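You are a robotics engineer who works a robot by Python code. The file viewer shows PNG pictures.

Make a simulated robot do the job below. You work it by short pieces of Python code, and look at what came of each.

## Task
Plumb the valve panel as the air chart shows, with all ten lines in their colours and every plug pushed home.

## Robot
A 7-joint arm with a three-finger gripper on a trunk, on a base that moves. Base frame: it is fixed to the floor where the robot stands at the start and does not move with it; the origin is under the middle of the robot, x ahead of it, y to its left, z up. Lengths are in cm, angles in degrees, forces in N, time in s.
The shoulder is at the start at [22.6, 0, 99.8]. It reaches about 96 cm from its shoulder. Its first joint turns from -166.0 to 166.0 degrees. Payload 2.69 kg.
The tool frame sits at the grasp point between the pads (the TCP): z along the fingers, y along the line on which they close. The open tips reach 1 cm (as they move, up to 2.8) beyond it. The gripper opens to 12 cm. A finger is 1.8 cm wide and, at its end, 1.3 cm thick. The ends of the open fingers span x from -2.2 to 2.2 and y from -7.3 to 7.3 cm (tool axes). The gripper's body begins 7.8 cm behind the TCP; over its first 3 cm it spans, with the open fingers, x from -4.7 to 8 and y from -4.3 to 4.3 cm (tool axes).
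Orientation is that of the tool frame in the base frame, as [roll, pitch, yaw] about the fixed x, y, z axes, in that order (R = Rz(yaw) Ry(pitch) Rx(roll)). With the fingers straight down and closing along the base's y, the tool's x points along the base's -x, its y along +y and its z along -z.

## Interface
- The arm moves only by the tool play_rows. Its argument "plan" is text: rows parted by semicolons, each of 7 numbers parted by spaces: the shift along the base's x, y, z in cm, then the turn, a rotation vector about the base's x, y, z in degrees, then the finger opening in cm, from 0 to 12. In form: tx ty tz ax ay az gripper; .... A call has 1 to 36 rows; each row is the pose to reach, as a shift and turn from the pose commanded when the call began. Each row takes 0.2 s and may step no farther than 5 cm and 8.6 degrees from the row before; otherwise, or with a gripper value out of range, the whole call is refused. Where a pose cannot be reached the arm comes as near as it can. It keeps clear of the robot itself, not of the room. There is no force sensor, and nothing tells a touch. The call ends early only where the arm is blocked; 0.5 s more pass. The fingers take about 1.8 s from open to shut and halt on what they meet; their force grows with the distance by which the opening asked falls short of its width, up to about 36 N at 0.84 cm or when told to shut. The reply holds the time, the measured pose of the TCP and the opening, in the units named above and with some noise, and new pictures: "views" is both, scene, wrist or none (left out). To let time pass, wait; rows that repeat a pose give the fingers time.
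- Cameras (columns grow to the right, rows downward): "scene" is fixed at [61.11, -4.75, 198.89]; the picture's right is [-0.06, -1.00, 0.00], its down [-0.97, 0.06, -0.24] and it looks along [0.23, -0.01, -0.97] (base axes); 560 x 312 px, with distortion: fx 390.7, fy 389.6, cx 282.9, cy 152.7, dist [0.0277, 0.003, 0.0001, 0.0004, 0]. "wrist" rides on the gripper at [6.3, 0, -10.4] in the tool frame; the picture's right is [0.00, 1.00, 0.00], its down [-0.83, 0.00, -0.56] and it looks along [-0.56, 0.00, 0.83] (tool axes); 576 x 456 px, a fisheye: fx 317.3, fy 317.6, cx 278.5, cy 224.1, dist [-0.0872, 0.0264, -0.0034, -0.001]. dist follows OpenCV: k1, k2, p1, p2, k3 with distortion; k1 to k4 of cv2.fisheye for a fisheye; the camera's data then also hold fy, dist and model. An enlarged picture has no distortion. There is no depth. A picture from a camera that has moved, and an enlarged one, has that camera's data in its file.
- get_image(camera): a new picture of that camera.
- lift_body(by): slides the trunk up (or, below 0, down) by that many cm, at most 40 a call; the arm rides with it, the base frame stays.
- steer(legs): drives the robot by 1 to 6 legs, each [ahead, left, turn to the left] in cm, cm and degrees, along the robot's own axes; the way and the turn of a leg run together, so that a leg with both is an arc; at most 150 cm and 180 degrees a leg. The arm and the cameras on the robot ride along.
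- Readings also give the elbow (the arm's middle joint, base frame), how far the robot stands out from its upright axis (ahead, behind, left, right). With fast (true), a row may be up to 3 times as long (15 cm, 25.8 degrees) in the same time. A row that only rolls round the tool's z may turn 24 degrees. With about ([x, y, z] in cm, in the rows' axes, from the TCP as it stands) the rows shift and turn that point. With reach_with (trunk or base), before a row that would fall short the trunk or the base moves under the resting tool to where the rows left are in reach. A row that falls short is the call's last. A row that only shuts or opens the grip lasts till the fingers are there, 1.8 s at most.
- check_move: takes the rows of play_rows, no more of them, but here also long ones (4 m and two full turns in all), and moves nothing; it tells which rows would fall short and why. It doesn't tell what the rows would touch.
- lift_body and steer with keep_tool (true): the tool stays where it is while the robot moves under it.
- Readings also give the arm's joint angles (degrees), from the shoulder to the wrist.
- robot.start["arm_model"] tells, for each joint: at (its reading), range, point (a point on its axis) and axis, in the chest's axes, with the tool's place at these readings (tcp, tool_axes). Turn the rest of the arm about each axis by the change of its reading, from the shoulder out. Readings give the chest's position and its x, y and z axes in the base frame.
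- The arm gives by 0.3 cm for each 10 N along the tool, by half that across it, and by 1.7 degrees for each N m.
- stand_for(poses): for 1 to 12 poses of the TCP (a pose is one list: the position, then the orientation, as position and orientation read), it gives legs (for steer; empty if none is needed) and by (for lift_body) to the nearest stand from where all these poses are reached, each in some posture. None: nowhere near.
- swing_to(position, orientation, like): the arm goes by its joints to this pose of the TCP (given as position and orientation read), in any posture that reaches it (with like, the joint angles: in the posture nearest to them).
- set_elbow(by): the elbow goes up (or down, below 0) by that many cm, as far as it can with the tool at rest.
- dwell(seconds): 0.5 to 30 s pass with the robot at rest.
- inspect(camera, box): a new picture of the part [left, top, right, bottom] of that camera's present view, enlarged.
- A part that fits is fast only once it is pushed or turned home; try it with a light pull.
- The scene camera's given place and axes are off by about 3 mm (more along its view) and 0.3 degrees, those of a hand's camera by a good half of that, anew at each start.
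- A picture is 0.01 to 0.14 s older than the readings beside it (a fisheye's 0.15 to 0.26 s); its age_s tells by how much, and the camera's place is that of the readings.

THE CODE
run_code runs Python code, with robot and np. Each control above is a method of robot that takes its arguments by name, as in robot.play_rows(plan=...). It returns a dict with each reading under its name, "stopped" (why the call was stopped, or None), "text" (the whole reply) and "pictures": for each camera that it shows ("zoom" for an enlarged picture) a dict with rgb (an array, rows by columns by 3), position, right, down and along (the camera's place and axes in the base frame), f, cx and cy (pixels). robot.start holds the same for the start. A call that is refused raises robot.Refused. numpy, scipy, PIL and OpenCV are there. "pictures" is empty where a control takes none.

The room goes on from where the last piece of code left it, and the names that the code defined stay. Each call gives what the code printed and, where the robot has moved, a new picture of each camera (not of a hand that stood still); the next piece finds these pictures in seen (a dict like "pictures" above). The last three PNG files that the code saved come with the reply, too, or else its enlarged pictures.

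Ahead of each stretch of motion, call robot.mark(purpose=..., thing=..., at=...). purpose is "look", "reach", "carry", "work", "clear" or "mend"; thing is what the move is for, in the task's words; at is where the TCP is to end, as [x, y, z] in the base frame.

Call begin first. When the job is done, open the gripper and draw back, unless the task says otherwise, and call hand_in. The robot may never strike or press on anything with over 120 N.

Request:
begin()

```text
The code runs in /workdir/runs/start0.
time: 0.0
position: [50.86, -18.85, 114.29]
orientation: [180.0, 0.0, 180.0]
finger_gap: 12.0
joint angles: [-30.7, 121.0, 50.8, 101.8, 47.2, 115.2, 87.6]
elbow: [49.61, 12.67, 120.32]
trunk travel left (down, up): [-57.5, 3.8]
robot x, y, heading: [-0.1, -0.04, -0.1]
stands out: [57.9, 30.6, 30.6, 30.6]
chest position: [12.73, 0.03, 99.97]
chest axes: [[1.0, 0.0, 0.0], [0.0, 1.0, 0.0], [0.0, 0.0, 1.0]]
at 0 s; pictures: scene, wrist
```

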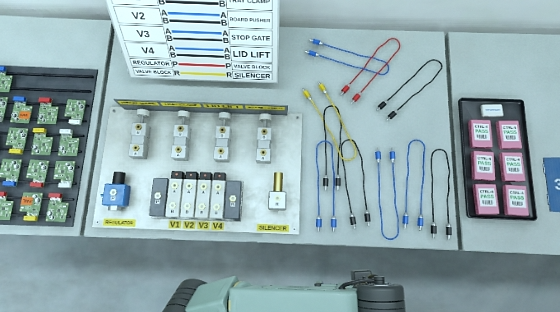

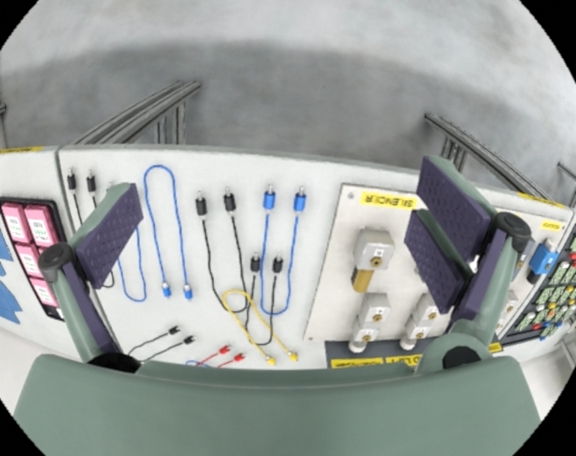

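```python
import json
from PIL import Image
def show(d,depth=0):
    for k,v in d.items():
        if isinstance(v,dict):
            print(' '*depth,k,':'); show(v,depth+2)
        elif isinstance(v,np.ndarray) and v.size>30: print(' '*depth,k,v.shape)
        else: print(' '*depth,k,v)
show(robot.start)
Z={}
for n,b in dict(chart=[100,0,290,95],top=[105,90,300,170],bot=[85,160,310,240]).items():
    r=robot.inspect(camera='scene',box=b)
    Z[n]=r['pictures']['zoom']
    Image.fromarray(Z[n]['rgb']).save(n+'.png')
show(r)
```

```text
stopped None
 text time: 0.0
position: [50.86, -18.85, 114.29]
orientation: [180.0, 0.0, 180.0]
finger_gap: 12.0
joint angles: [-30.7, 121.0, 50.8, 101.8, 47.2, 115.2, 87.6]
elbow: [49.61, 12.67, 120.32]
trunk travel left (down, up): [-57.5, 3.8]
robot x, y, heading: [-0.1, -0.04, -0.1]
stands out: [57.9, 30.6, 30.6, 30.6]
chest position: [12.73, 0.03, 99.97]
chest axes: [[1.0, 0.0, 0.0], [0.0, 1.0, 0.0], [0.0, 0.0, 1.0]]
 time 0.0
 position [50.86, -18.85, 114.29]
 orientation [180.0, 0.0, 180.0]
 finger_gap 12.0
 joint angles [-30.7, 121.0, 50.8, 101.8, 47.2, 115.2, 87.6]
 elbow [49.61, 12.67, 120.32]
 trunk travel left (down, up) [-57.5, 3.8]
 robot x, y, heading [-0.1, -0.04, -0.1]
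 stands out [57.9, 30.6, 30.6, 30.6]
 chest position [12.73, 0.03, 99.97]
 chest axes [[1.0, 0.0, 0.0], [0.0, 1.0, 0.0], [0.0, 0.0, 1.0]]
 pictures :
   scene :
     position [ 61.11  -4.75 198.89]
     right [-0.0598 -0.9982  0.    ]
     down [-0.9702  0.0581 -0.2352]
     along [ 0.2348 -0.0141 -0.9719]
     f 390.7
     cx 282.9
     cy 152.7
     fy 389.6
     dist [0.0277 0.003  0.0001 0.0004 0.    ]
     model radial
     age_s 0.054
     rgb (312, 560, 3)
   wrist :
     position [ 44.46 -18.8  124.68]
     right [-4.4e-03  1.0e+00  1.0e-04]
     down [0.831  0.0036 0.5562]
     along [ 0.5562  0.0025 -0.831 ]
     f 317.3
     cx 278.5
     cy 224.1
     fy 317.6
     dist [-0.0872  0.0264 -0.0034 -0.001 ]
     model fisheye
     age_s 0.163
     rgb (456, 576, 3)
 arm_model :
   at [-30.68, 120.97, 50.76, 101.82, 47.2, 115.16, 87.59]
   range [[-164.0, 164.0], [-66.0, 124.0], [-147.0, 147.0], [2.0, 147.0], [-164.0, 164.0], [-115.0, 115.0], [-172.0, 172.0]]
   point [[10.0, 0.0, 10.0], [10.0, 0.0, 0.0], [17.96, 4.72, 5.56], [36.95, 12.81, 20.44], [39.14, 3.31, 27.51], [38.2, -18.83, 37.93], [38.2, -18.83, 30.93]]
   axis [[0.0, 0.0, -1.0], [0.5102, -0.8601, 0.0], [0.7374, 0.4374, 0.5146], [0.6655, -0.3407, -0.6641], [-0.0384, -0.9042, 0.4255], [0.9991, -0.0424, -0.0001], [-0.0001, -0.0003, -1.0]]
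   slides [False, False, False, False, False, False, False]
   tcp [38.2, -18.84, 14.39]
   tool_axes [[-1.0, 0.0004, 0.0001], [0.0004, 1.0, -0.0003], [-0.0001, -0.0003, -1.0]]
 stopped None
 text 2.50 times; it has an f, cx and cy of its own
 2.50 times; it has an f, cx and cy of its own 
 pictures :
   zoom :
     position [ 61.11  -4.75 198.89]
     right [-0.0598 -0.9982  0.    ]
     down [-0.9702  0.0581 -0.2352]
     along [ 0.2348 -0.0141 -0.9719]
     f 978.3
     cx 492.0
     cy 37.4
     age_s 0.054
     rgb (312, 560, 3)
at 0 s; pictures: chart.png, top.png, bot.png
```

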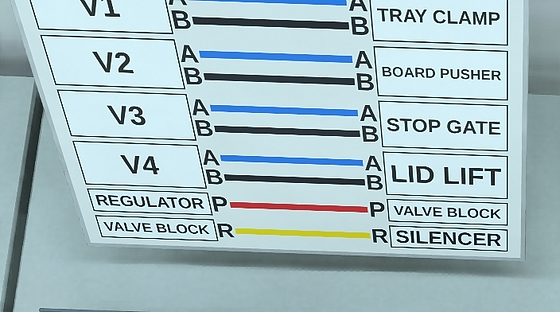

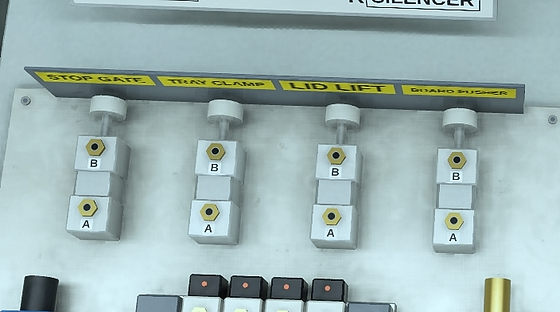

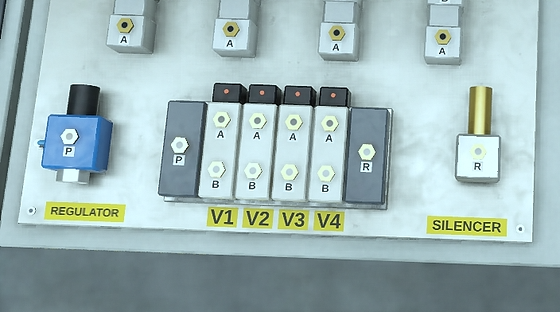

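```python
import cv2
def mosaic(camera, box, S=6):
    # returns virtual pinhole cam with f = S*f
    x0,y0,x1,y1=box
    W,H=(560,312) if camera=='scene' else (576,456)
    tw,th=W/S,H/S
    tiles=[]
    nx=int(np.ceil((x1-x0)/(tw*0.92))); ny=int(np.ceil((y1-y0)/(th*0.9)))
    for yy in (np.linspace(y0,y1-th,ny) if ny>1 else [y0]):
        for xx in (np.linspace(x0,x1-tw,nx) if nx>1 else [x0]):
            r=robot.inspect(camera=camera,box=[float(xx),float(yy),float(xx+tw),float(yy+th)])
            tiles.append(r['pictures']['zoom'])
    return tiles
T=mosaic('scene',[290,25,470,250])
for t in T: print(t['f'],t['cx'],t['cy'],t['along'],t['rgb'].shape)
```

```text
2341.3 -41.0 765.2 [ 0.2348 -0.0141 -0.9719] (312, 560, 3)
2337.6 -298.3 763.5 [ 0.2348 -0.0141 -0.9719] (312, 560, 3)
2337.6 -554.4 762.5 [ 0.2348 -0.0141 -0.9719] (312, 560, 3)
2337.6 -40.8 506.2 [ 0.2348 -0.0141 -0.9719] (312, 560, 3)
2333.9 -297.9 505.4 [ 0.2348 -0.0141 -0.9719] (312, 560, 3)
2337.6 -555.4 505.2 [ 0.2348 -0.0141 -0.9719] (312, 560, 3)
2337.6 -41.0 246.9 [ 0.2348 -0.0141 -0.9719] (312, 560, 3)
2337.6 -299.0 246.9 [ 0.2348 -0.0141 -0.9719] (312, 560, 3)
2341.3 -557.2 246.8 [ 0.2348 -0.0141 -0.9719] (312, 560, 3)
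2337.6 -41.0 -12.9 [ 0.2348 -0.0141 -0.9719] (312, 560, 3)
2337.6 -299.0 -12.4 [ 0.2348 -0.0141 -0.9719] (312, 560, 3)
2341.3 -557.2 -12.4 [ 0.2348 -0.0141 -0.9719] (312, 560, 3)
2337.6 -40.8 -271.2 [ 0.2348 -0.0141 -0.9719] (312, 560, 3)
2337.6 -298.6 -270.6 [ 0.2348 -0.0141 -0.9719] (312, 560, 3)
2337.6 -555.2 -269.7 [ 0.2348 -0.0141 -0.9719] (312, 560, 3)
at 0 s; pictures: 017_zoom.png, 018_zoom.png, 019_zoom.png
```

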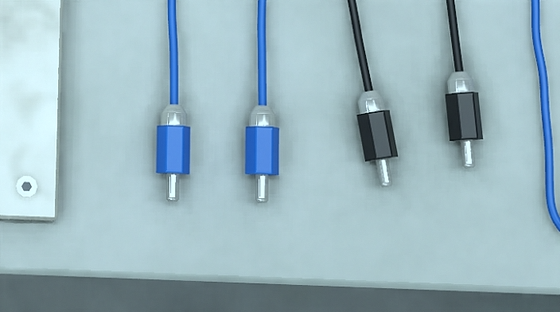

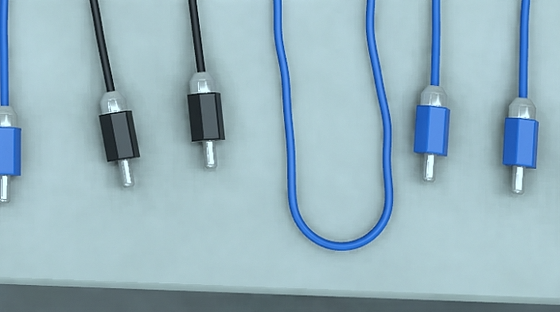

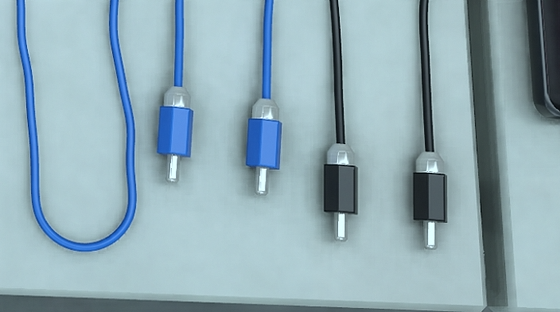

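```python
def stitch(tiles,F=None):
    F=F or np.mean([t['f'] for t in tiles])
    xs=[];ys=[]
    for t in tiles:
        h,w=t['rgb'].shape[:2]
        xs+= [(0-t['cx'])/t['f']*F,(w-t['cx'])/t['f']*F]; ys+=[(0-t['cy'])/t['f']*F,(h-t['cy'])/t['f']*F]
    cx=-min(xs);cy=-min(ys);W=int(max(xs)+cx);H=int(max(ys)+cy)
    out=np.zeros((H,W,3),np.uint8)
    for t in tiles:
        s=F/t['f']
        M=np.array([[s,0,cx-s*t['cx']],[0,s,cy-s*t['cy']]])
        im=cv2.warpAffine(t['rgb'],M,(W,H),flags=cv2.INTER_CUBIC)
        m=np.zeros(t['rgb'].shape[:2],np.uint8);m[2:-2,2:-2]=255
        m=cv2.warpAffine(m,M,(W,H))>250
        out[m]=im[m]
    c={k:tiles[0][k] for k in ['position','right','down','along']}
    c.update(f=F,cx=cx,cy=cy,rgb=out)
    return c
SL=stitch(T); print(SL['rgb'].shape,SL['cx'],SL['cy'],SL['f'])
Image.fromarray(SL['rgb']).save('lines.png')
SP=stitch(mosaic('scene',[80,90,310,245])); print(SP['rgb'].shape,SP['cx'],SP['cy'],SP['f'])
Image.fromarray(SP['rgb']).save('panel.png')
```

```text
(1347, 1074, 3) -40.80861054072552 764.1519748287986 2338.093333333333
(929, 1373, 3) 1210.2236293227404 376.2984328656171 2338.8333333333326
at 0 s; pictures: lines.png, panel.png
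```

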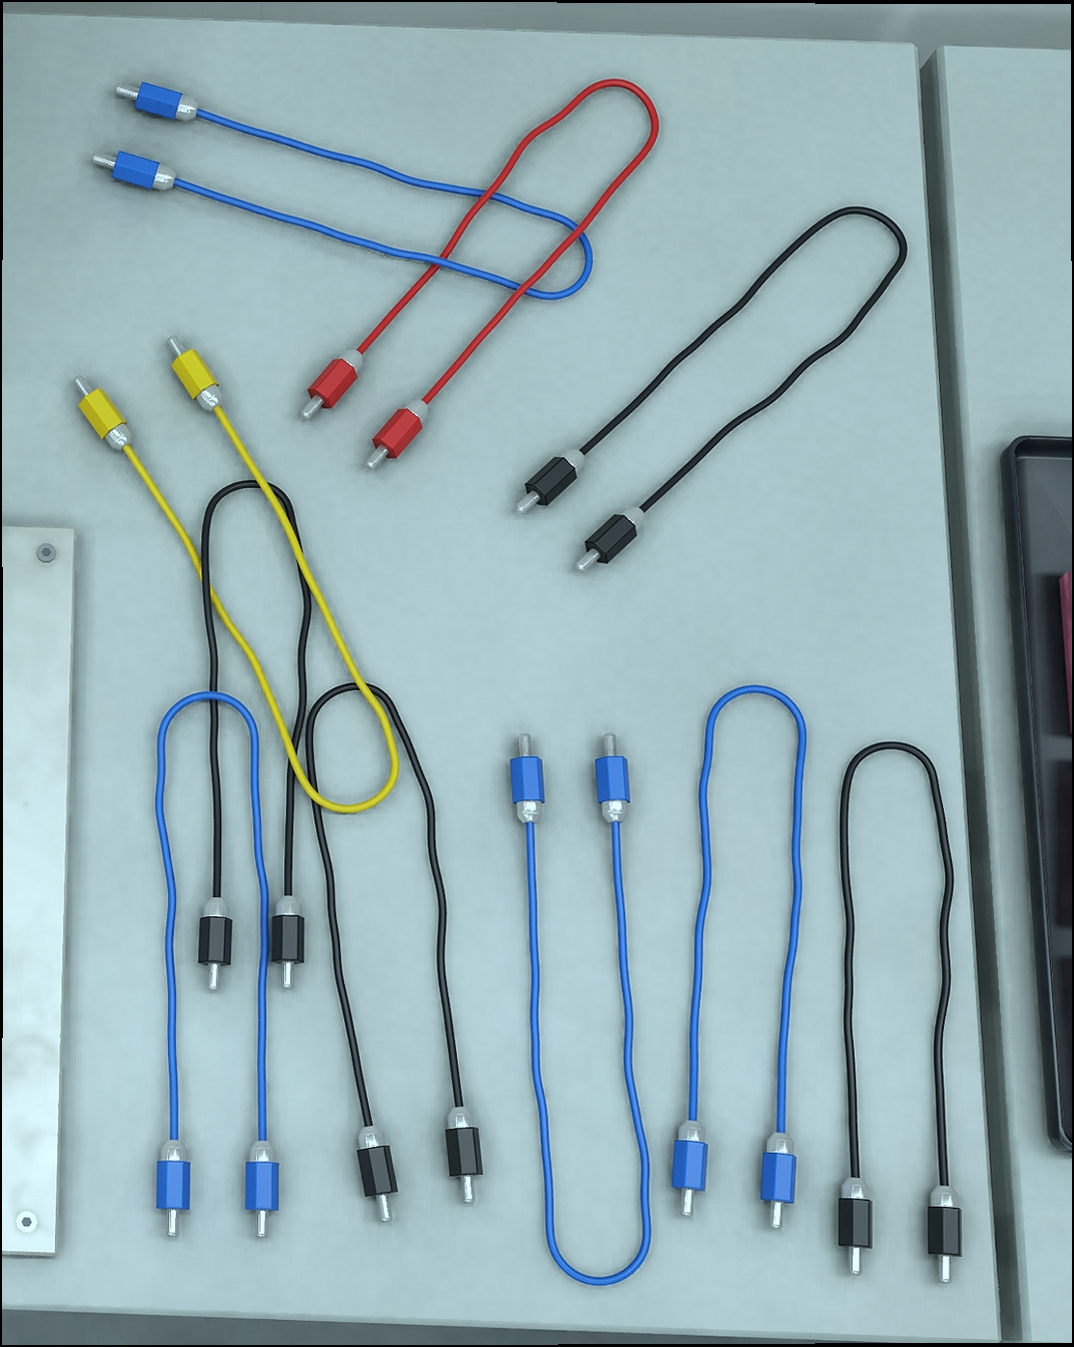

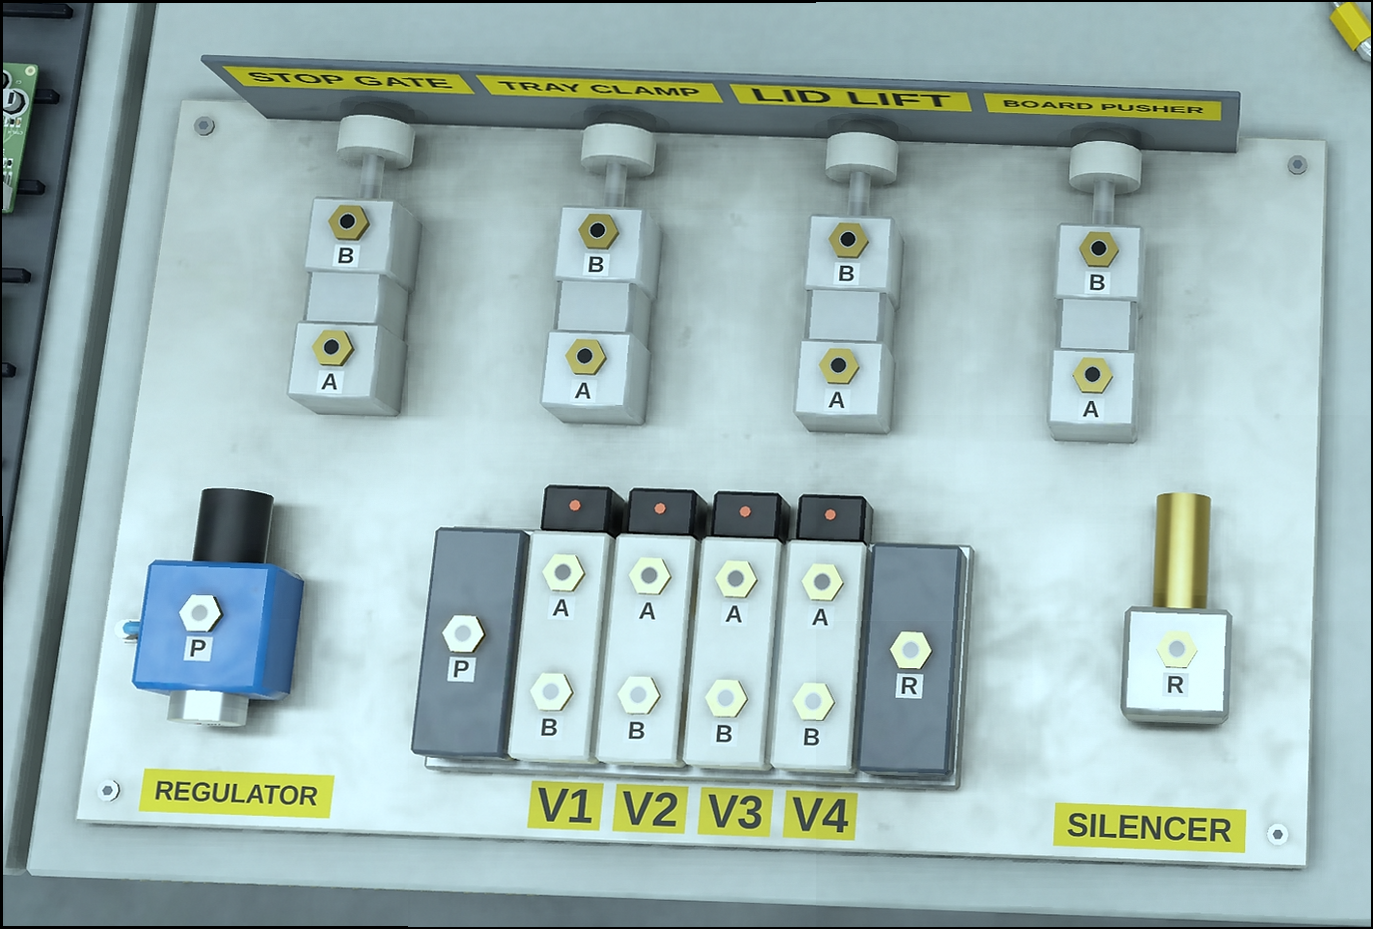

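```python
WZ=[]
for b in [[160,160,320,310],[330,170,450,370],[130,270,320,380]]:
    r=robot.inspect(camera='wrist',box=b); z=r['pictures']['zoom']; WZ.append(z); print(r['text']); print({k:v for k,v in z.items() if k!='rgb'})
```

```text
3.32 times; it has an f, cx and cy of its own
{'position': array([ 44.46, -18.8 , 124.68]), 'right': array([-4.4e-03,  1.0e+00,  1.0e-04]), 'down': array([0.831 , 0.0036, 0.5562]), 'along': array([ 0.5562,  0.0025, -0.831 ]), 'f': 1053.3, 'cx': 432.8, 'cy': 246.2, 'age_s': 0.163}
2.30 times; it has an f, cx and cy of its own
{'position': array([ 44.46, -18.8 , 124.68]), 'right': array([-4.4e-03,  1.0e+00,  1.0e-04]), 'down': array([0.831 , 0.0036, 0.5562]), 'along': array([ 0.5562,  0.0025, -0.831 ]), 'f': 730.9, 'cx': -26.7, 'cy': 144.5, 'age_s': 0.163}
2.47 times; it has an f, cx and cy of its own
{'position': array([ 44.46, -18.8 , 124.68]), 'right': array([-4.4e-03,  1.0e+00,  1.0e-04]), 'down': array([0.831 , 0.0036, 0.5562]), 'along': array([ 0.5562,  0.0025, -0.831 ]), 'f': 785.2, 'cx': 460.4, 'cy': -11.4, 'age_s': 0.163}
at 0 s; pictures: 032_zoom.png, 033_zoom.png, 034_zoom.png
```

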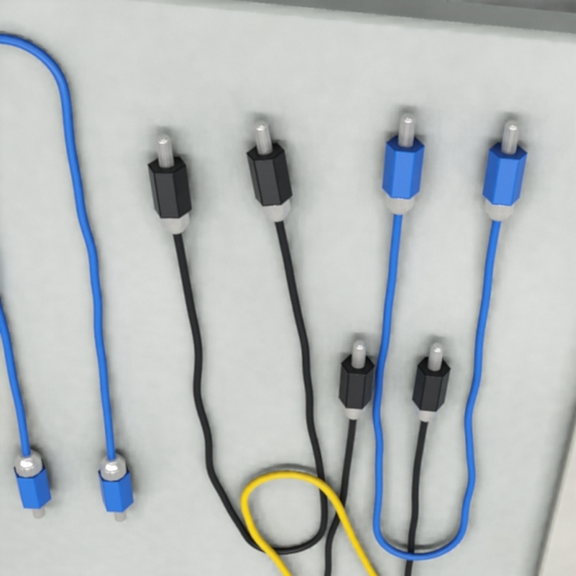

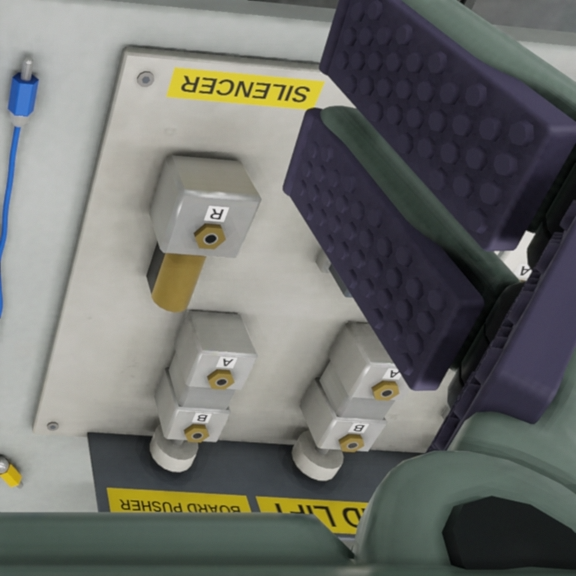

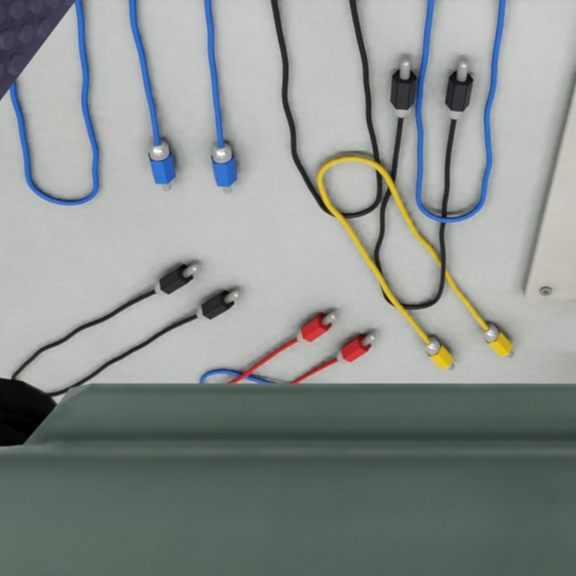

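```python
from scipy.spatial.transform import Rotation as Rot
np.set_printoptions(precision=2,suppress=True,linewidth=160)
def ray(c,u,v):
    if c.get('model')=='fisheye':
        K=np.array([[c['f'],0,c['cx']],[0,c['fy'],c['cy']],[0,0,1]])
        x,y=cv2.fisheye.undistortPoints(np.array([[[u,v]]],float),K,np.array(c['dist'],float))[0,0]
    elif c.get('model')=='radial':
        K=np.array([[c['f'],0,c['cx']],[0,c['fy'],c['cy']],[0,0,1]])
        x,y=cv2.undistortPoints(np.array([[[u,v]]],float),K,np.array(c['dist'],float))[0,0]
    else:
        x=(u-c['cx'])/c['f'];y=(v-c['cy'])/c['f']
    d=x*np.array(c['right'])+y*np.array(c['down'])+np.array(c['along'])
    return np.array(c['position'],float),d/np.linalg.norm(d)
def onz(c,u,v,z):
    o,d=ray(c,u,v); return o+d*(z-o[2])/d[2]
def proj(c,p):
    q=np.array(p,float)-np.array(c['position']); q=np.array([q@c['right'],q@c['down'],q@c['along']])
    if c.get('model')=='fisheye':
        r=np.hypot(q[0],q[1]); th=np.arctan2(r,q[2]); k=c['dist']
        td=th*(1+k[0]*th**2+k[1]*th**4+k[2]*th**6+k[3]*th**8)
        return np.array([c['cx']+c['f']*td*q[0]/r,c['cy']+c['fy']*td*q[1]/r])
    if c.get('model')=='radial':
        K=np.array([[c['f'],0,c['cx']],[0,c['fy'],c['cy']],[0,0,1]])
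        return cv2.projectPoints(q[None],np.zeros(3),np.zeros(3),K,np.array(c['dist'],float))[0][0,0]
    return np.array([c['cx']+c['f']*q[0]/q[2],c['cy']+c['f']*q[1]/q[2]])
def tri(*obs):
    A=np.zeros((3,3));b=np.zeros(3);R=[ray(*o) for o in obs]
    for o,d in R:
        P=np.eye(3)-np.outer(d,d);A+=P;b+=P@o
    p=np.linalg.solve(A,b)
    return p,[round(float(np.linalg.norm(np.cross(p-o,d))),2) for o,d in R]
print('screw near',tri((SP,1277,833),(WZ[1],146,78)))
print('screw far',tri((SP,1297,164),(WZ[1],52,426)))
print('sil R',tri((SP,1177,649),(WZ[1],210,238)))
print('BP A',tri((SP,1092,374),(WZ[1],221,380)))
print('BP B',tri((SP,1098,248),(WZ[1],196,435)))
print('LL A',tri((SP,838,365),(WZ[1],386,390)))
print('LL B',tri((SP,847,239),(WZ[1],352,443)))
for n,a,b in [('tip',(172,1235),(512,123)),('tip',(261,1236),(408,117)),('tip',(386,1220),(262,124)),('tip',(469,1202),(164,137)),('tip',(213,989),(437,346)),('tip',(287,987),(360,344)),
  ('neck',(174,1141),(498,220)),('neck',(263,1141),(399,213)),('neck',(368,1127),(279,220)),('neck',(459,1107),(178,233)),('loop',(208,695),(415,556)),('loop',(347,809),(290,474))]:
    print(n,tri((SL,*a),(WZ[0],*b)))
```

```text
screw near (array([65.95, -8.19, 85.24]), [0.06, 0.06])
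screw far (array([ 99.22, -11.63,  86.06]), [0.19, 0.19])
sil R (array([74.43, -4.  , 90.24]), [0.01, 0.01])
BP A (array([87.8 , -0.72, 90.32]), [0.03, 0.03])
BP B (array([94.04, -1.39, 90.48]), [0.11, 0.11])
LL A (array([88.92, 11.46, 90.33]), [0.07, 0.07])
LL B (array([95.19, 10.83, 90.4 ]), [0.01, 0.01])
tip (array([ 64.95, -15.28,  84.6 ]), [0.07, 0.07])
tip (array([ 64.65, -19.61,  84.64]), [0.15, 0.15])
tip (array([ 65.01, -25.73,  84.68]), [0.22, 0.22])
tip (array([ 65.57, -29.83,  84.88]), [0.29, 0.29])
tip (array([ 76.57, -18.28,  85.25]), [0.18, 0.18])
tip (array([ 76.44, -21.93,  85.29]), [0.22, 0.22])
neck (array([ 69.34, -15.7 ,  85.34]), [0.11, 0.11])
neck (array([ 69.09, -20.04,  85.19]), [0.15, 0.15])
neck (array([ 69.43, -25.24,  85.29]), [0.25, 0.25])
neck (array([ 70.07, -29.73,  85.42]), [0.28, 0.28])
loop (array([ 91.36, -19.34,  85.53]), [0.25, 0.25])
loop (array([ 85.09, -25.8 ,  85.42]), [0.3, 0.3])
at 0 s; pictures: none, as the robot has not moved
```

```python
FZ=[]
for b in [[40,170,170,300],[395,145,535,285],[395,200,535,340]]:
    r=robot.inspect(camera='wrist',box=b); z=r['pictures']['zoom']; FZ.append(z); print(r['text']); print({k:v for k,v in z.items() if k in('f','cx','cy')})
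```

```text
2.67 times; it has an f, cx and cy of its own
{'f': 847.1, 'cx': 880.8, 'cy': 245.8}
2.26 times; it has an f, cx and cy of its own
{'f': 717.4, 'cx': -279.7, 'cy': 319.8}
2.10 times; it has an f, cx and cy of its own
{'f': 665.2, 'cx': -259.9, 'cy': 135.0}
at 0 s; pictures: 035_zoom.png, 036_zoom.png, 037_zoom.png
```

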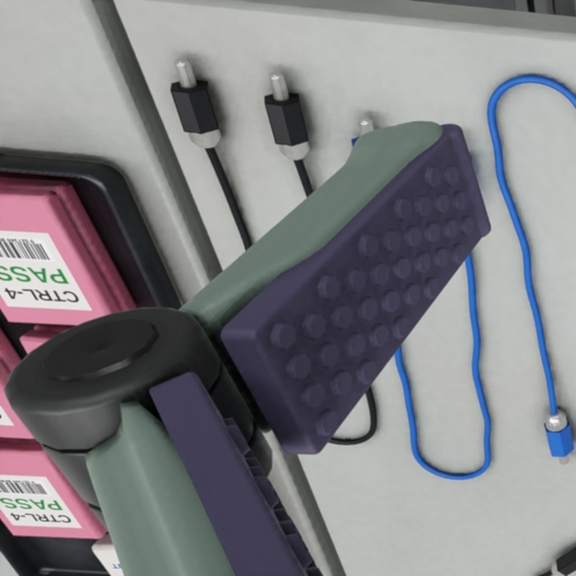

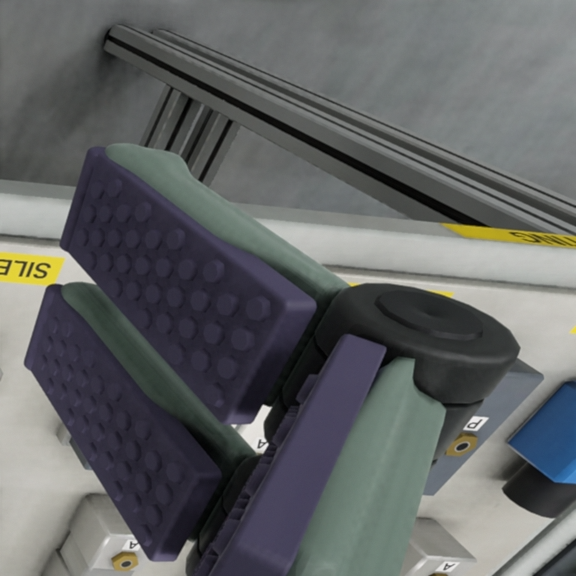

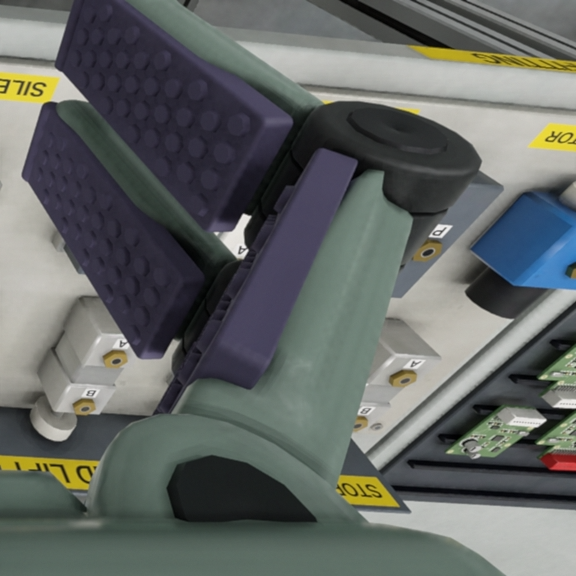

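```python
def RM(o): return Rot.from_euler('xyz',o,degrees=True).as_matrix()
P0=np.array(robot.start['position']);R0=RM(robot.start['orientation'])
def tooly(c,u,v,y,P=P0,R=R0):
    o,d=ray(c,u,v); o=R.T@(o-P); d=R.T@d
    return o+d*(y-o[1])/d[1]
print('single')
for uv in [(459,126),(491,231),(320,452),(247,349),(335,262)]: print(uv,tooly(FZ[0],*uv,-6))
print('pair')
for uv in [(89,149),(60,246),(230,424),(288,320),(40,286),(24,364),(152,560),(200,475)]: print(uv,tooly(FZ[1],*uv,6))
# plug dims
for uv in [(854,1178),(854,1198),(854,1247),(855,1274),(838,1222),(872,1222),(849,1260),(860,1260)]: print(uv,onz(SL,*uv,85.5))
for uv in [(1072,376),(1113,376),(1092,357),(1092,393),(1085,374),(1099,374),(1083,374),(1101,374)]: print(uv,onz(SP,*uv,90.3))
r=robot.inspect(camera='wrist',box=[355,225,400,295]); z1=r['pictures']['zoom']
r=robot.inspect(camera='wrist',box=[255,180,315,225]); z2=r['pictures']['zoom']
print(z1['f'],z1['cx'],z1['cy'],z2['f'],z2['cx'],z2['cy'])
```

```text
single
(459, 126) [ 1.02 -6.    0.71]
(491, 231) [-0.79 -6.    0.72]
(320, 452) [-0.59 -6.   -4.  ]
(247, 349) [ 1.04 -6.   -4.19]
(335, 262) [ 0.98 -6.   -2.66]
pair
(89, 149) [2.29 6.   0.73]
(60, 246) [0.54 6.   0.72]
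(230, 424) [ 0.78  6.   -4.13]
(288, 320) [ 2.26  6.   -4.16]
(40, 286) [-0.44  6.    0.99]
(24, 364) [-2.06  6.    0.74]
(152, 560) [-1.77  6.   -4.05]
(200, 475) [-0.09  6.   -4.1 ]
(854, 1178) [ 65.61 -47.92  85.5 ]
(854, 1198) [ 64.67 -47.77  85.5 ]
(854, 1247) [ 62.39 -47.43  85.5 ]
(855, 1274) [ 61.15 -47.29  85.5 ]
(838, 1222) [ 63.6  -46.85  85.5 ]
(872, 1222) [ 63.5  -48.46  85.5 ]
(849, 1260) [ 61.81 -47.1   85.5 ]
(860, 1260) [ 61.78 -47.63  85.5 ]
(1072, 376) [87.75  0.27 90.3 ]
(1113, 376) [87.64 -1.69 90.3 ]
(1092, 357) [88.63 -0.73 90.3 ]
(1092, 393) [86.86 -0.65 90.3 ]
(1085, 374) [87.81 -0.36 90.3 ]
(1099, 374) [87.77 -1.03 90.3 ]
(1083, 374) [87.82 -0.26 90.3 ]
(1101, 374) [87.77 -1.12 90.3 ]
2148.7 -426.9 22.4 2148.7 243.2 436.1
at 0 s; pictures: 038_zoom.png, 039_zoom.png
```

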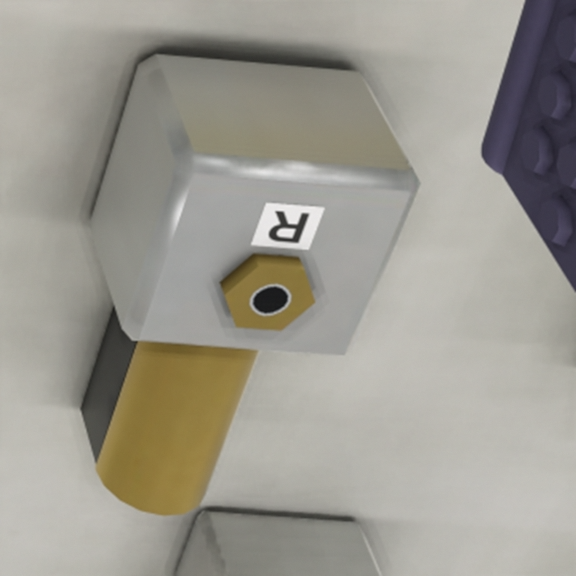

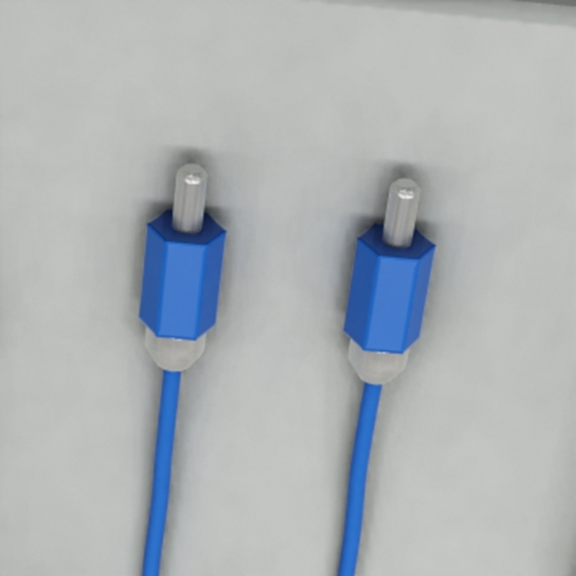

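```python
PL=dict(b1a=((174,1141),(172,1235)),b1b=((263,1141),(261,1236)),k1a=((217,897),(213,989)),k1b=((288,895),(287,987)),k2a=((368,1127),(386,1220)),k2b=((459,1107),(469,1202)),
 b2a=((530,824),(524,733)),b2b=((615,823),(609,733)),b3a=((693,1121),(687,1215)),b3b=((781,1133),(776,1228)),k3a=((854,1178),(855,1274)),k3b=((944,1186),(945,1283)),
 k4a=((582,453),(518,511)),k4b=((642,510),(577,569)),ra=((360,352),(304,416)),rb=((424,403),(369,466)),ya=((215,408),(170,337)),yb=((127,448),(77,377)),b4a=((197,111),(116,90)),b4b=((174,183),(93,158)))
for k,(a,b) in PL.items():
    A=onz(SL,*a,85.5);B=onz(SL,*b,85.5);d=B-A
    print(k,(A+d*0.465)[:2],'len %.2f'%np.linalg.norm(d),'pin dir %.0f'%np.degrees(np.arctan2(d[1],d[0])))
PP=dict(SGB=(347,221),SGA=(331,347),TCB=(597,230),TCA=(584,356),LLB=(847,239),LLA=(838,365),BPB=(1098,248),BPA=(1092,374),REG=(199,613),P=(463,633),
 V1A=(563,572),V2A=(649,575),V3A=(735,578),V4A=(821,581),V1B=(551,691),V2B=(638,695),V3B=(725,698),V4B=(813,701),R=(910,650),SIL=(1177,649))
for k,uv in PP.items(): print(k,onz(SP,*uv,90.3))
print('edge',onz(SL,10,1309,84.8),onz(SL,990,1340,84.8),onz(SP,30,873,84.8),onz(SP,1360,925,84.8))
print('panel',onz(SP,77,820,85.3),onz(SP,1305,866,85.3),onz(SP,1326,141,85.3),onz(SP,181,100,85.3))
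# backboard
b0=onz(SP,1237,151,85.3); print('backboard foot',b0,[ (z,onz(SP,1240,93,z)) for z in (93,95,97)])
AM=robot.start['arm_model']
q0=np.array(AM['at']);JR=np.array(AM['range']);JP=np.array(AM['point']);JA=np.array(AM['axis']);JA/=np.linalg.norm(JA,axis=1)[:,None]
T0=np.eye(4);T0[:3,:3]=np.array(AM['tool_axes']).T;T0[:3,3]=AM['tcp']
def fk(q,full=False):
    T=np.eye(4);ax=[];pt=[]
    for i in range(7):
        ax.append(T[:3,:3]@JA[i]);pt.append(T[:3,:3]@JP[i]+T[:3,3])
        M=np.eye(4);M[:3,:3]=Rot.from_rotvec(JA[i]*np.radians(q[i]-q0[i])).as_matrix();M[:3,3]=JP[i]-M[:3,:3]@JP[i]
        T=T@M
    T=T@T0
    return (T,np.array(ax),np.array(pt)) if full else T
print(fk(q0))
```

```text
b1a [ 67.25 -15.37] len 4.43 pin dir 174
b1b [ 66.97 -19.61] len 4.48 pin dir 174
k1a [ 78.92 -18.39] len 4.56 pin dir 173
k1b [ 78.81 -21.94] len 4.56 pin dir 174
k2a [ 67.35 -25.14] len 4.45 pin dir -175
k2b [ 68.   -29.41] len 4.51 pin dir 180
b2a [ 85.93 -34.58] len 4.66 pin dir -3
b2b [ 85.7  -38.81] len 4.61 pin dir -3
b3a [ 66.71 -40.18] len 4.49 pin dir 169
b3b [ 65.87 -44.33] len 4.52 pin dir 169
k3a [ 63.53 -47.63] len 4.50 pin dir 172
k3b [ 62.88 -51.84] len 4.55 pin dir 172
k4a [101.69 -37.73] len 4.70 pin dir 129
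k4b [ 98.41 -40.4 ] len 4.75 pin dir 129
ra [107.75 -27.06] len 4.68 pin dir 136
rb [104.76 -30.11] len 4.58 pin dir 136
ya [108.56 -19.83] len 4.55 pin dir 26
yb [106.63 -14.97] len 4.67 pin dir 29
b4a [124.34 -19.28] len 4.49 pin dir 71
b4b [120.31 -17.73] len 4.52 pin dir 68
SGB [97.59 35.05 90.3 ]
SGA [91.31 35.64 90.3 ]
TCB [96.41 22.93 90.3 ]
TCA [90.13 23.54 90.3 ]
LLB [95.23 10.84 90.3 ]
LLA [88.96 11.41 90.3 ]
BPB [94.05 -1.28 90.3 ]
BPA [87.79 -0.69 90.3 ]
REG [78.83 41.42 90.3 ]
P [77.15 29.12 90.3 ]
V1A [79.75 24.49 90.3 ]
V2A [79.36 20.47 90.3 ]
V3A [78.98 16.45 90.3 ]
V4A [78.6  12.44 90.3 ]
V1B [74.21 25.01 90.3 ]
V2B [73.79 21.   90.3 ]
V3B [73.41 16.98 90.3 ]
V4B [73.03 12.92 90.3 ]
R [75.12  8.38 90.3 ]
SIL [74.42 -4.01 90.3 ]
edge [61.93 -7.22 84.8 ] [ 57.73 -53.48  84.8 ] [67.69 51.29 84.8 ] [ 61.48 -11.9   84.8 ]
panel [70.02 48.95 85.3 ] [64.36 -9.46 85.3 ] [100.57 -13.06  85.3 ] [106.32  45.58  85.3 ]
backboard foot [100.31  -8.47  85.3 ] [(93, array([100.57,  -8.55,  93.  ])), (95, array([99.82, -8.48, 95.  ])), (97, array([99.08, -8.41, 97.  ]))]
[[ -1.     0.    -0.    38.2 ]
 [  0.     1.    -0.   -18.84]
 [  0.    -0.    -1.    14.39]
 [  0.     0.     0.     1.  ]]
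at 0 s; pictures: none, as the robot has not moved
```

```python
from scipy.optimize import least_squares
def tray(c,u,v,P=P0,R=R0):
    o,d=ray(c,u,v); return R.T@(o-P),R.T@d
o1,d1=tray(FZ[0],100,348);o2,d2=tray(FZ[1],432,315)
print(o1)
def res(p):
    a=np.array([p[0]+0.11,-p[1],p[2]]);b=np.array([p[0]+1.41,p[1],p[2]])
    return np.r_[np.cross(a-o1,d1),np.cross(b-o2,d2)]
s=least_squares(res,[1,7,-5]);print('knuckle',s.x,s.fun)
def toolx(c,u,v,x):
    o,d=tray(c,u,v);return o+d*(x-o[0])/d[0]
for uv in [(459,126),(443,124),(420,121),(385,126),(360,137),(345,165),(185,305),(8,375),(195,325)]: print(uv,toolx(FZ[0],*uv,1.0))
for uv in [(245,490),(90,470),(200,415),(335,520)]: print(uv,[toolx(FZ[2],*uv,x) for x in(2.4,3.0)])
def ik(P,R,q,chest):
    Pc=np.array(P)-chest
    def f(x):
        T=fk(x);return np.r_[T[:3,3]-Pc,30*Rot.from_matrix(T[:3,:3]@R.T).as_rotvec(),0.002*(x-q)]
    s=least_squares(f,np.clip(q,JR[:,0]+.01,JR[:,1]-.01),bounds=(JR[:,0],JR[:,1]));return s.x,np.linalg.norm(s.fun[:6])
def toolR(head,pitch,roll=0):
    # head: heading of the fingers' lean (deg); pitch: below horizontal (90 = straight down); camera on top / ahead
    h=np.radians(head);p=np.radians(pitch)
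    z=np.array([np.cos(h)*np.cos(p),np.sin(h)*np.cos(p),-np.sin(p)]);x=np.array([np.cos(h)*np.sin(p),np.sin(h)*np.sin(p),np.cos(p)])
    return np.c_[x,np.cross(z,x),z]@Rot.from_euler('z',roll,degrees=True).as_matrix()
def eul(R): return Rot.from_matrix(R).as_euler('xyz',degrees=True)
def row(P,R,g,Pc,Rc):
    return ' '.join('%.3f'%v for v in np.r_[np.array(P)-Pc,Rot.from_matrix(R@Rc.T).as_rotvec(degrees=True),g])
W=[([60,-17,105],toolR(-100,90),6),([67.25,-15.4,95],toolR(-6,87),3),([67.25,-15.4,87.6],toolR(-6,87),3),([62,-5,110],toolR(-6,60),3),([52,25,108],toolR(-6,10),3),([77,24.7,92.6],toolR(-5.5,4),3),([62,20,62],toolR(-5.5,45),3),([96,35,93],toolR(-5.5,45),3)]
for sgn in (-100,80):
    W[0]=([60,-17,105],toolR(sgn,90),6)
    print(robot.check_move(plan=';'.join(row(*w,P0,R0) for w in W[:6]))['text'])
```

```text
[  6.4    0.05 -10.39]
knuckle [ 0.98  7.35 -4.25] [-0.01  0.   -0.   -0.01 -0.   -0.  ]
(459, 126) [ 1.   -6.02  0.75]
(443, 124) [ 1.   -6.28  0.82]
(420, 121) [ 1.   -6.66  0.91]
(385, 126) [ 1.   -7.09  0.74]
(360, 137) [ 1.   -7.27  0.39]
(345, 165) [ 1.   -7.05 -0.44]
(185, 305) [ 1.   -7.1  -3.47]
(8, 375) [ 1.   -8.02 -4.53]
(195, 325) [ 1.   -6.78 -3.79]
(245, 490) [array([ 2.4 ,  3.11, -8.25]), array([ 3.  ,  2.66, -8.57])]
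(90, 470) [array([ 2.4 ,  2.23, -8.12]), array([ 3.  ,  1.9 , -8.46])]
(200, 415) [array([ 2.4 ,  3.13, -7.75]), array([ 3.  ,  2.67, -8.14])]
(335, 520) [array([ 2.4 ,  3.53, -8.42]), array([ 3.  ,  3.01, -8.72])]
every row is in reach
would fall short: row 1, 2 (row 1: joint 6, 7 at its end (1 is at the shoulder); short by 2.8 cm and 21.0 degrees; another posture of the arm reaches the last pose; with reach_with the robot looks for a place from which the rows are in reach)
at 0 s; pictures: scene, wrist
```

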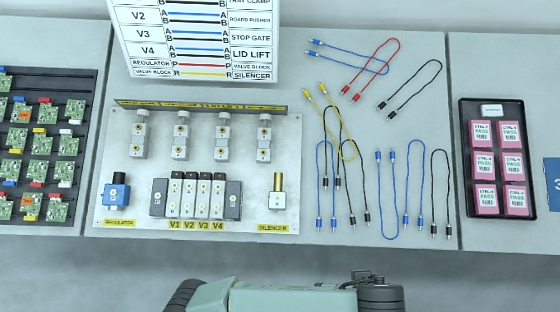

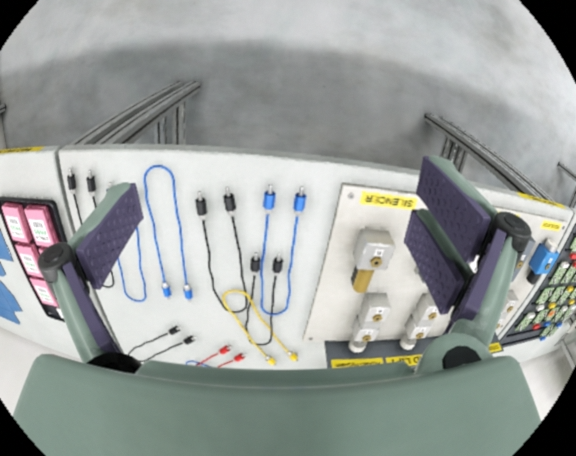

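```python
from scipy.spatial.transform import Slerp
from scipy.ndimage import gaussian_filter1d
class S: pass
st=S(); st.P=P0.copy(); st.R=R0.copy(); st.g=12.0; st.last=robot.start
LOG=[]
def mkpath(W,v=0.8,smooth=0.5,acc=3):
    # W: waypoints (P,R,g); v: share of the row limit; returns dense rows
    W=[(st.P,st.R,st.g)]+[(np.array(p,float),R,g) for p,R,g in W]
    Ps=[];Qs=[];Gs=[]
    for a,b in zip(W[:-1],W[1:]):
        ang=np.degrees(Rot.from_matrix(b[1]@a[1].T).magnitude())
        L=max(np.linalg.norm(b[0]-a[0])/5,ang/8.6,abs(b[2]-a[2])/1.6*v,1e-3)
        t=np.linspace(0,1,max(int(L*50),2),endpoint=False)
        Ps.append(a[0]+t[:,None]*(b[0]-a[0]));Gs.append(a[2]+t*(b[2]-a[2]))
        Qs.append(Slerp([0,1],Rot.from_matrix([a[1],b[1]]))(t).as_quat())
    Ps=np.vstack(Ps+[W[-1][0][None]]);Gs=np.concatenate(Gs+[[W[-1][2]]]);Qs=np.vstack(Qs+[Rot.from_matrix(W[-1][1]).as_quat()[None]])
    for i in range(1,len(Qs)):
        if Qs[i]@Qs[i-1]<0: Qs[i]*=-1
    X=np.c_[Ps,Qs,Gs];N=len(X)
    if smooth and len(W)>2:
        k=min(int(smooth*50*4),N-1)
        Xe=np.vstack([2*X[0]-X[k:0:-1],X,2*X[-1]-X[-2:-k-2:-1]])
        X=gaussian_filter1d(Xe,min(smooth*50,k/4),axis=0)[k:k+N]
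    Ltot=(N-1)/50
    n=1
    while True:
        w=np.array([min(1,(i+1)/(acc+1),(n-i)/(acc+1)) for i in range(n)])
        if w.sum()*v>=Ltot: break
        n+=1
    s=np.cumsum(w)/w.sum()*(N-1)
    Y=np.array([np.interp(s,np.arange(N),X[:,j]) for j in range(8)]).T
    out=[(y[:3],Rot.from_quat(y[3:7]).as_matrix(),float(np.clip(y[7],0,12))) for y in Y]
    out[-1]=W[-1]
    return out
def brief(r):
    P=np.array(r['position']);R=RM(r['orientation'])
    print('t %.1f'%r['time'],'P',P,'dP',P-st.P,'dR',Rot.from_matrix(R@st.R.T).as_rotvec(degrees=True),'gap',r['finger_gap'],'q',np.round(r['joint angles']).astype(int),'elbow',np.round(r['elbow']),'stop',r['stopped'])
def play(rows,views='none',**kw):
    nch=int(np.ceil(len(rows)/36));sz=int(np.ceil(len(rows)/nch))
    for i in range(0,len(rows),sz):
        ch=rows[i:i+sz]
        r=robot.play_rows(plan=';'.join(row(*w,st.P,st.R) for w in ch),views=views if i+sz>=len(rows) else 'none',**kw)
        st.last=r
        st.P,st.R,st.g=np.array(ch[-1][0],float),ch[-1][1],ch[-1][2]
        brief(r);LOG.append((st.P.copy(),st.R.copy(),st.g,np.array(r['position']),RM(r['orientation']),r['finger_gap'],r['joint angles']))
        if r['stopped']:
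            print(r['text']); st.P=np.array(r['position']);st.R=RM(r['orientation'])
            raise RuntimeError('stopped')
    return r
def go(W,v=0.8,smooth=0.5,acc=3,**kw): return play(mkpath(W,v,smooth,acc),**kw)
def check(W):
    t=robot.check_move(plan=';'.join(row(*w,st.P,st.R) for w in W))['text'];print(t);return t
def grip(g,n=1):
    return play([(st.P,st.R,g)]*n)
def pose(): return np.array(st.last['position']),RM(st.last['orientation'])
def zoom(box,cam='wrist',name=None):
    z=robot.inspect(camera=cam,box=[float(b) for b in box])['pictures']['zoom']
    z['P'],z['R']=pose()
    if name: Image.fromarray(z['rgb']).save(name+'.png')
    return z
robot.mark(purpose='reach',thing='blue line, first plug',at=[68.4,-15.5,87.6])
W=[([60,-17,107],toolR(-95,90),7),([68.4,-15.5,96],toolR(-6,93),3)]
check(W)
r=go(W,v=0.9)
```

```text
every row is in reach
t 5.6 P [ 68.39 -15.46  95.97] dP [-0.01  0.04 -0.03] dR [-0.09  0.11  0.01] gap 3.03 q [-34 114  82  96  63  96 -60] elbow [ 52.  15. 115.] stop None
at 6 s; pictures: scene, wrist
```

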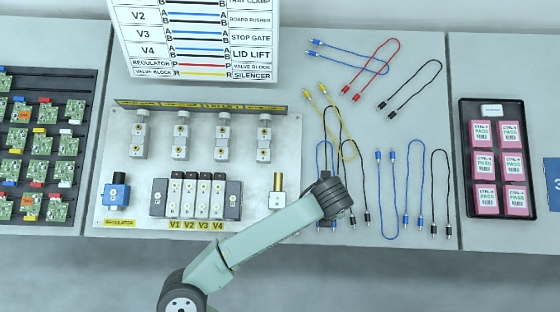

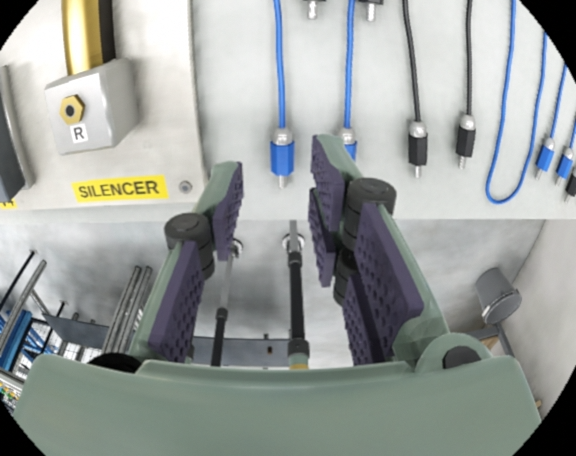

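```python
A1=zoom([215,110,365,230],name='a1');A2=zoom([40,70,210,210],name='a2');A3=zoom([260,0,480,190],name='a3')
for a in (A1,A2,A3): print(a['f'],a['cx'],a['cy'],a['position'],a['rgb'].shape)
W1=seen['wrist']
```

```text
1120.1 241.5 497.5 [ 75.15 -16.03 105.95] (576, 576, 3)
599.9 707.9 530.0 [ 75.15 -16.03 105.95] (576, 576, 3)
497.6 37.1 613.9 [ 75.15 -16.03 105.95] (576, 576, 3)
at 6 s; pictures: a1.png, a2.png, a3.png
```

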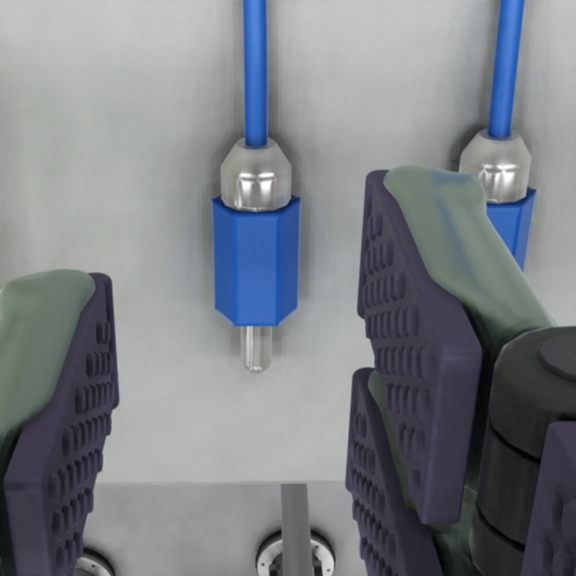

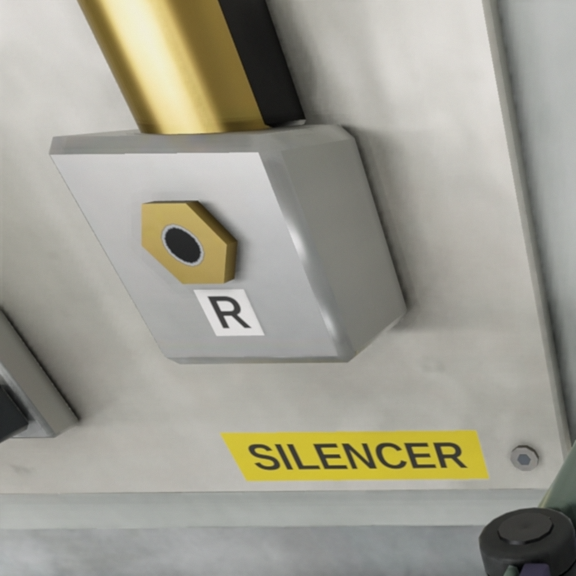

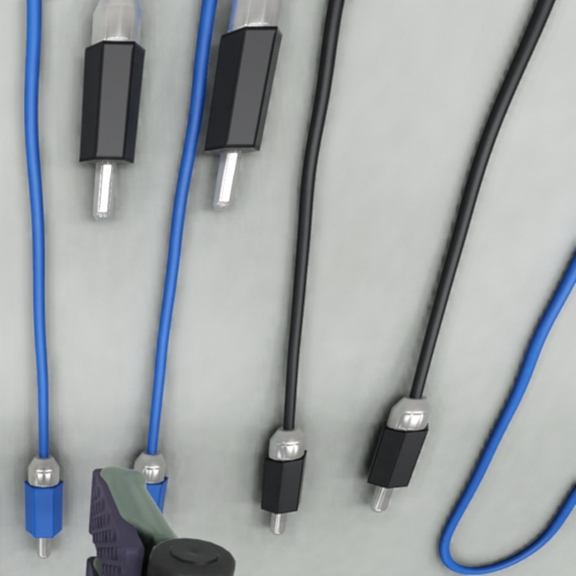

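```python
CAL=dict(w=np.zeros(6),s=np.zeros(6))
def iswrist(c): return c['position'][2]<180
def cor(c,cal=None):
    if c.get('corrected'): return c
    d=(cal or CAL)['w' if iswrist(c) else 's']
    A=np.c_[c['right'],c['down'],c['along']]; U,_,Vt=np.linalg.svd(A);A=U@Vt
    c2=dict(c);c2['position']=np.array(c['position'])+A@d[:3]
    B=A@Rot.from_rotvec(np.radians(d[3:])).as_matrix()
    c2['right'],c2['down'],c2['along']=B.T; c2['corrected']=True
    return c2
OBS={}
def ob(n,*o): OBS.setdefault(n,[]).extend(o)
ob('SIL',(z1,270,299),(A2,181,245),(SP,1177,649))
ob('screwFR',(WZ[1],146,78),(A2,525,457),(SP,1277,833))
ob('screwBR',(SP,1297,164),(WZ[1],52,426))
ob('lab1',(A2,476,432),(SP,1247,810),(WZ[1],168,96));ob('lab2',(A2,490,479),(SP,1245,853),(WZ[1],174,68));ob('lab3',(A2,220,433),(SP,1056,802),(WZ[1],317,107))
ob('R1',(A2,194,290),(z1,309,250));ob('R2',(A2,247,291),(z1,251,247));ob('R3',(A2,265,336),(z1,265,203));ob('R4',(A2,212,335),(z1,324,206))
ob('h1',(A1,237,211),(z2,402,352));ob('h2',(A1,276,211),(z2,372,350));ob('h3',(A1,236,325),(z2,411,260));ob('h4',(A1,276,325),(z2,381,257))
ob('BPA',(SP,1092,374),(WZ[1],221,380));ob('BPB',(SP,1098,248),(WZ[1],196,435));ob('LLA',(SP,838,365),(WZ[1],386,390));ob('LLB',(SP,847,239),(WZ[1],352,443))
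PT={}
def BA(verbose=True):
    names=[n for n in OBS if len(OBS[n])>1]
    X0=np.array([tri(*[(cor(c),u,v) for c,u,v in OBS[n]])[0] for n in names])
    def f(x):
        cal=dict(w=x[:6],s=x[6:12]);X=x[12:].reshape(-1,3);out=[x[:3]/0.18,x[3:6]/0.18,x[6:9]/np.array([.3,.3,.5]),x[9:12]/0.3];cc={}
        for n,p in zip(names,X):
            for c,u,v in OBS[n]:
                if id(c) not in cc: cc[id(c)]=cor(c,cal)
                c2=cc[id(c)]
                o,d=ray(c2,u,v);dist=np.linalg.norm(p-o)
                e=np.cross(p-o,d); out.append(e/np.hypot(0.03 if iswrist(c) else 0.01,dist*1.0/c['f']))
        return np.concatenate(out)
    s=least_squares(f,np.r_[CAL['w'],CAL['s'],X0.ravel()],loss='soft_l1',f_scale=2)
    CAL['w']=s.x[:6];CAL['s']=s.x[6:12]
    print('w',CAL['w'],'s',CAL['s'],'rms',np.sqrt(np.mean(s.fun**2)))
    for n,p in zip(names,s.x[12:].reshape(-1,3)):
        PT[n]=p
        if verbose: print(n,p,tri(*[(cor(c),u,v) for c,u,v in OBS[n]])[1])
BA()
def intool(c,u,v,axis,val):
    o,d=ray(cor(c),u,v);o=c['R'].T@(o-c['P']);d=c['R'].T@d
    return o+d*(val-o[axis])/d[axis]
for uv,x in [((110,276),0.9),((119,405),-0.9),((367,174),2.2),((358,310),0.4),((354,373),-0.4),((345,482),-2.2)]:
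    print(uv,intool(A1,*uv,0,x),intool(A1,*uv,1,-1.515 if uv[0]<200 else 1.515))
print(A1['R'].T@(cor(A1)['position']-A1['P']))
```

```text
w [ 0.14 -0.    0.04 -0.05 -0.01 -0.08] s [ 0.11  0.17 -0.39 -0.36  0.16  0.06] rms 0.5342538332609341
SIL [73.34 -4.37 91.59] [0.03, 0.03, 0.01]
screwFR [64.93 -8.53 87.08] [0.03, 0.03, 0.0]
screwBR [ 97.87 -11.79  87.1 ] [0.02, 0.02]
lab1 [66.09 -7.15 87.16] [0.04, 0.05, 0.07]
lab2 [64.15 -6.99 87.13] [0.04, 0.08, 0.06]
lab3 [66.93  1.83 87.1 ] [0.04, 0.12, 0.13]
R1 [72.33 -3.7  91.22] [0.01, 0.01]
R2 [72.2  -4.93 91.27] [0.04, 0.04]
R3 [71.13 -4.8  91.23] [0.0, 0.0]
R4 [71.26 -3.56 91.18] [0.05, 0.05]
h1 [ 67.43 -15.33  87.33] [0.01, 0.01]
h2 [ 67.37 -15.97  87.35] [0.04, 0.04]
h3 [ 65.25 -15.17  87.39] [0.08, 0.08]
h4 [ 65.18 -15.84  87.4 ] [0.0, 0.0]
BPA [86.65 -1.09 91.27] [0.0, 0.0]
BPB [92.83 -1.71 91.35] [0.04, 0.04]
LLA [87.86 10.95 91.13] [0.01, 0.01]
LLB [94.06 10.35 91.16] [0.0, 0.0]
(110, 276) [ 0.9  -1.55  2.41] [ 1.01 -1.51  2.15]
(119, 405) [-0.9  -1.54  2.45] [-0.8  -1.51  2.27]
(367, 174) [2.2  1.45 2.3 ] [2.03 1.51 2.85]
(358, 310) [0.4  1.49 2.59] [0.32 1.51 2.77]
(354, 373) [-0.4   1.48  2.44] [-0.55  1.51  2.72]
(345, 482) [-2.2   1.49  2.66] [-2.33  1.52  2.87]
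[  6.21   0.02 -10.3 ]
at 6 s; pictures: none, as the robot has not moved
```

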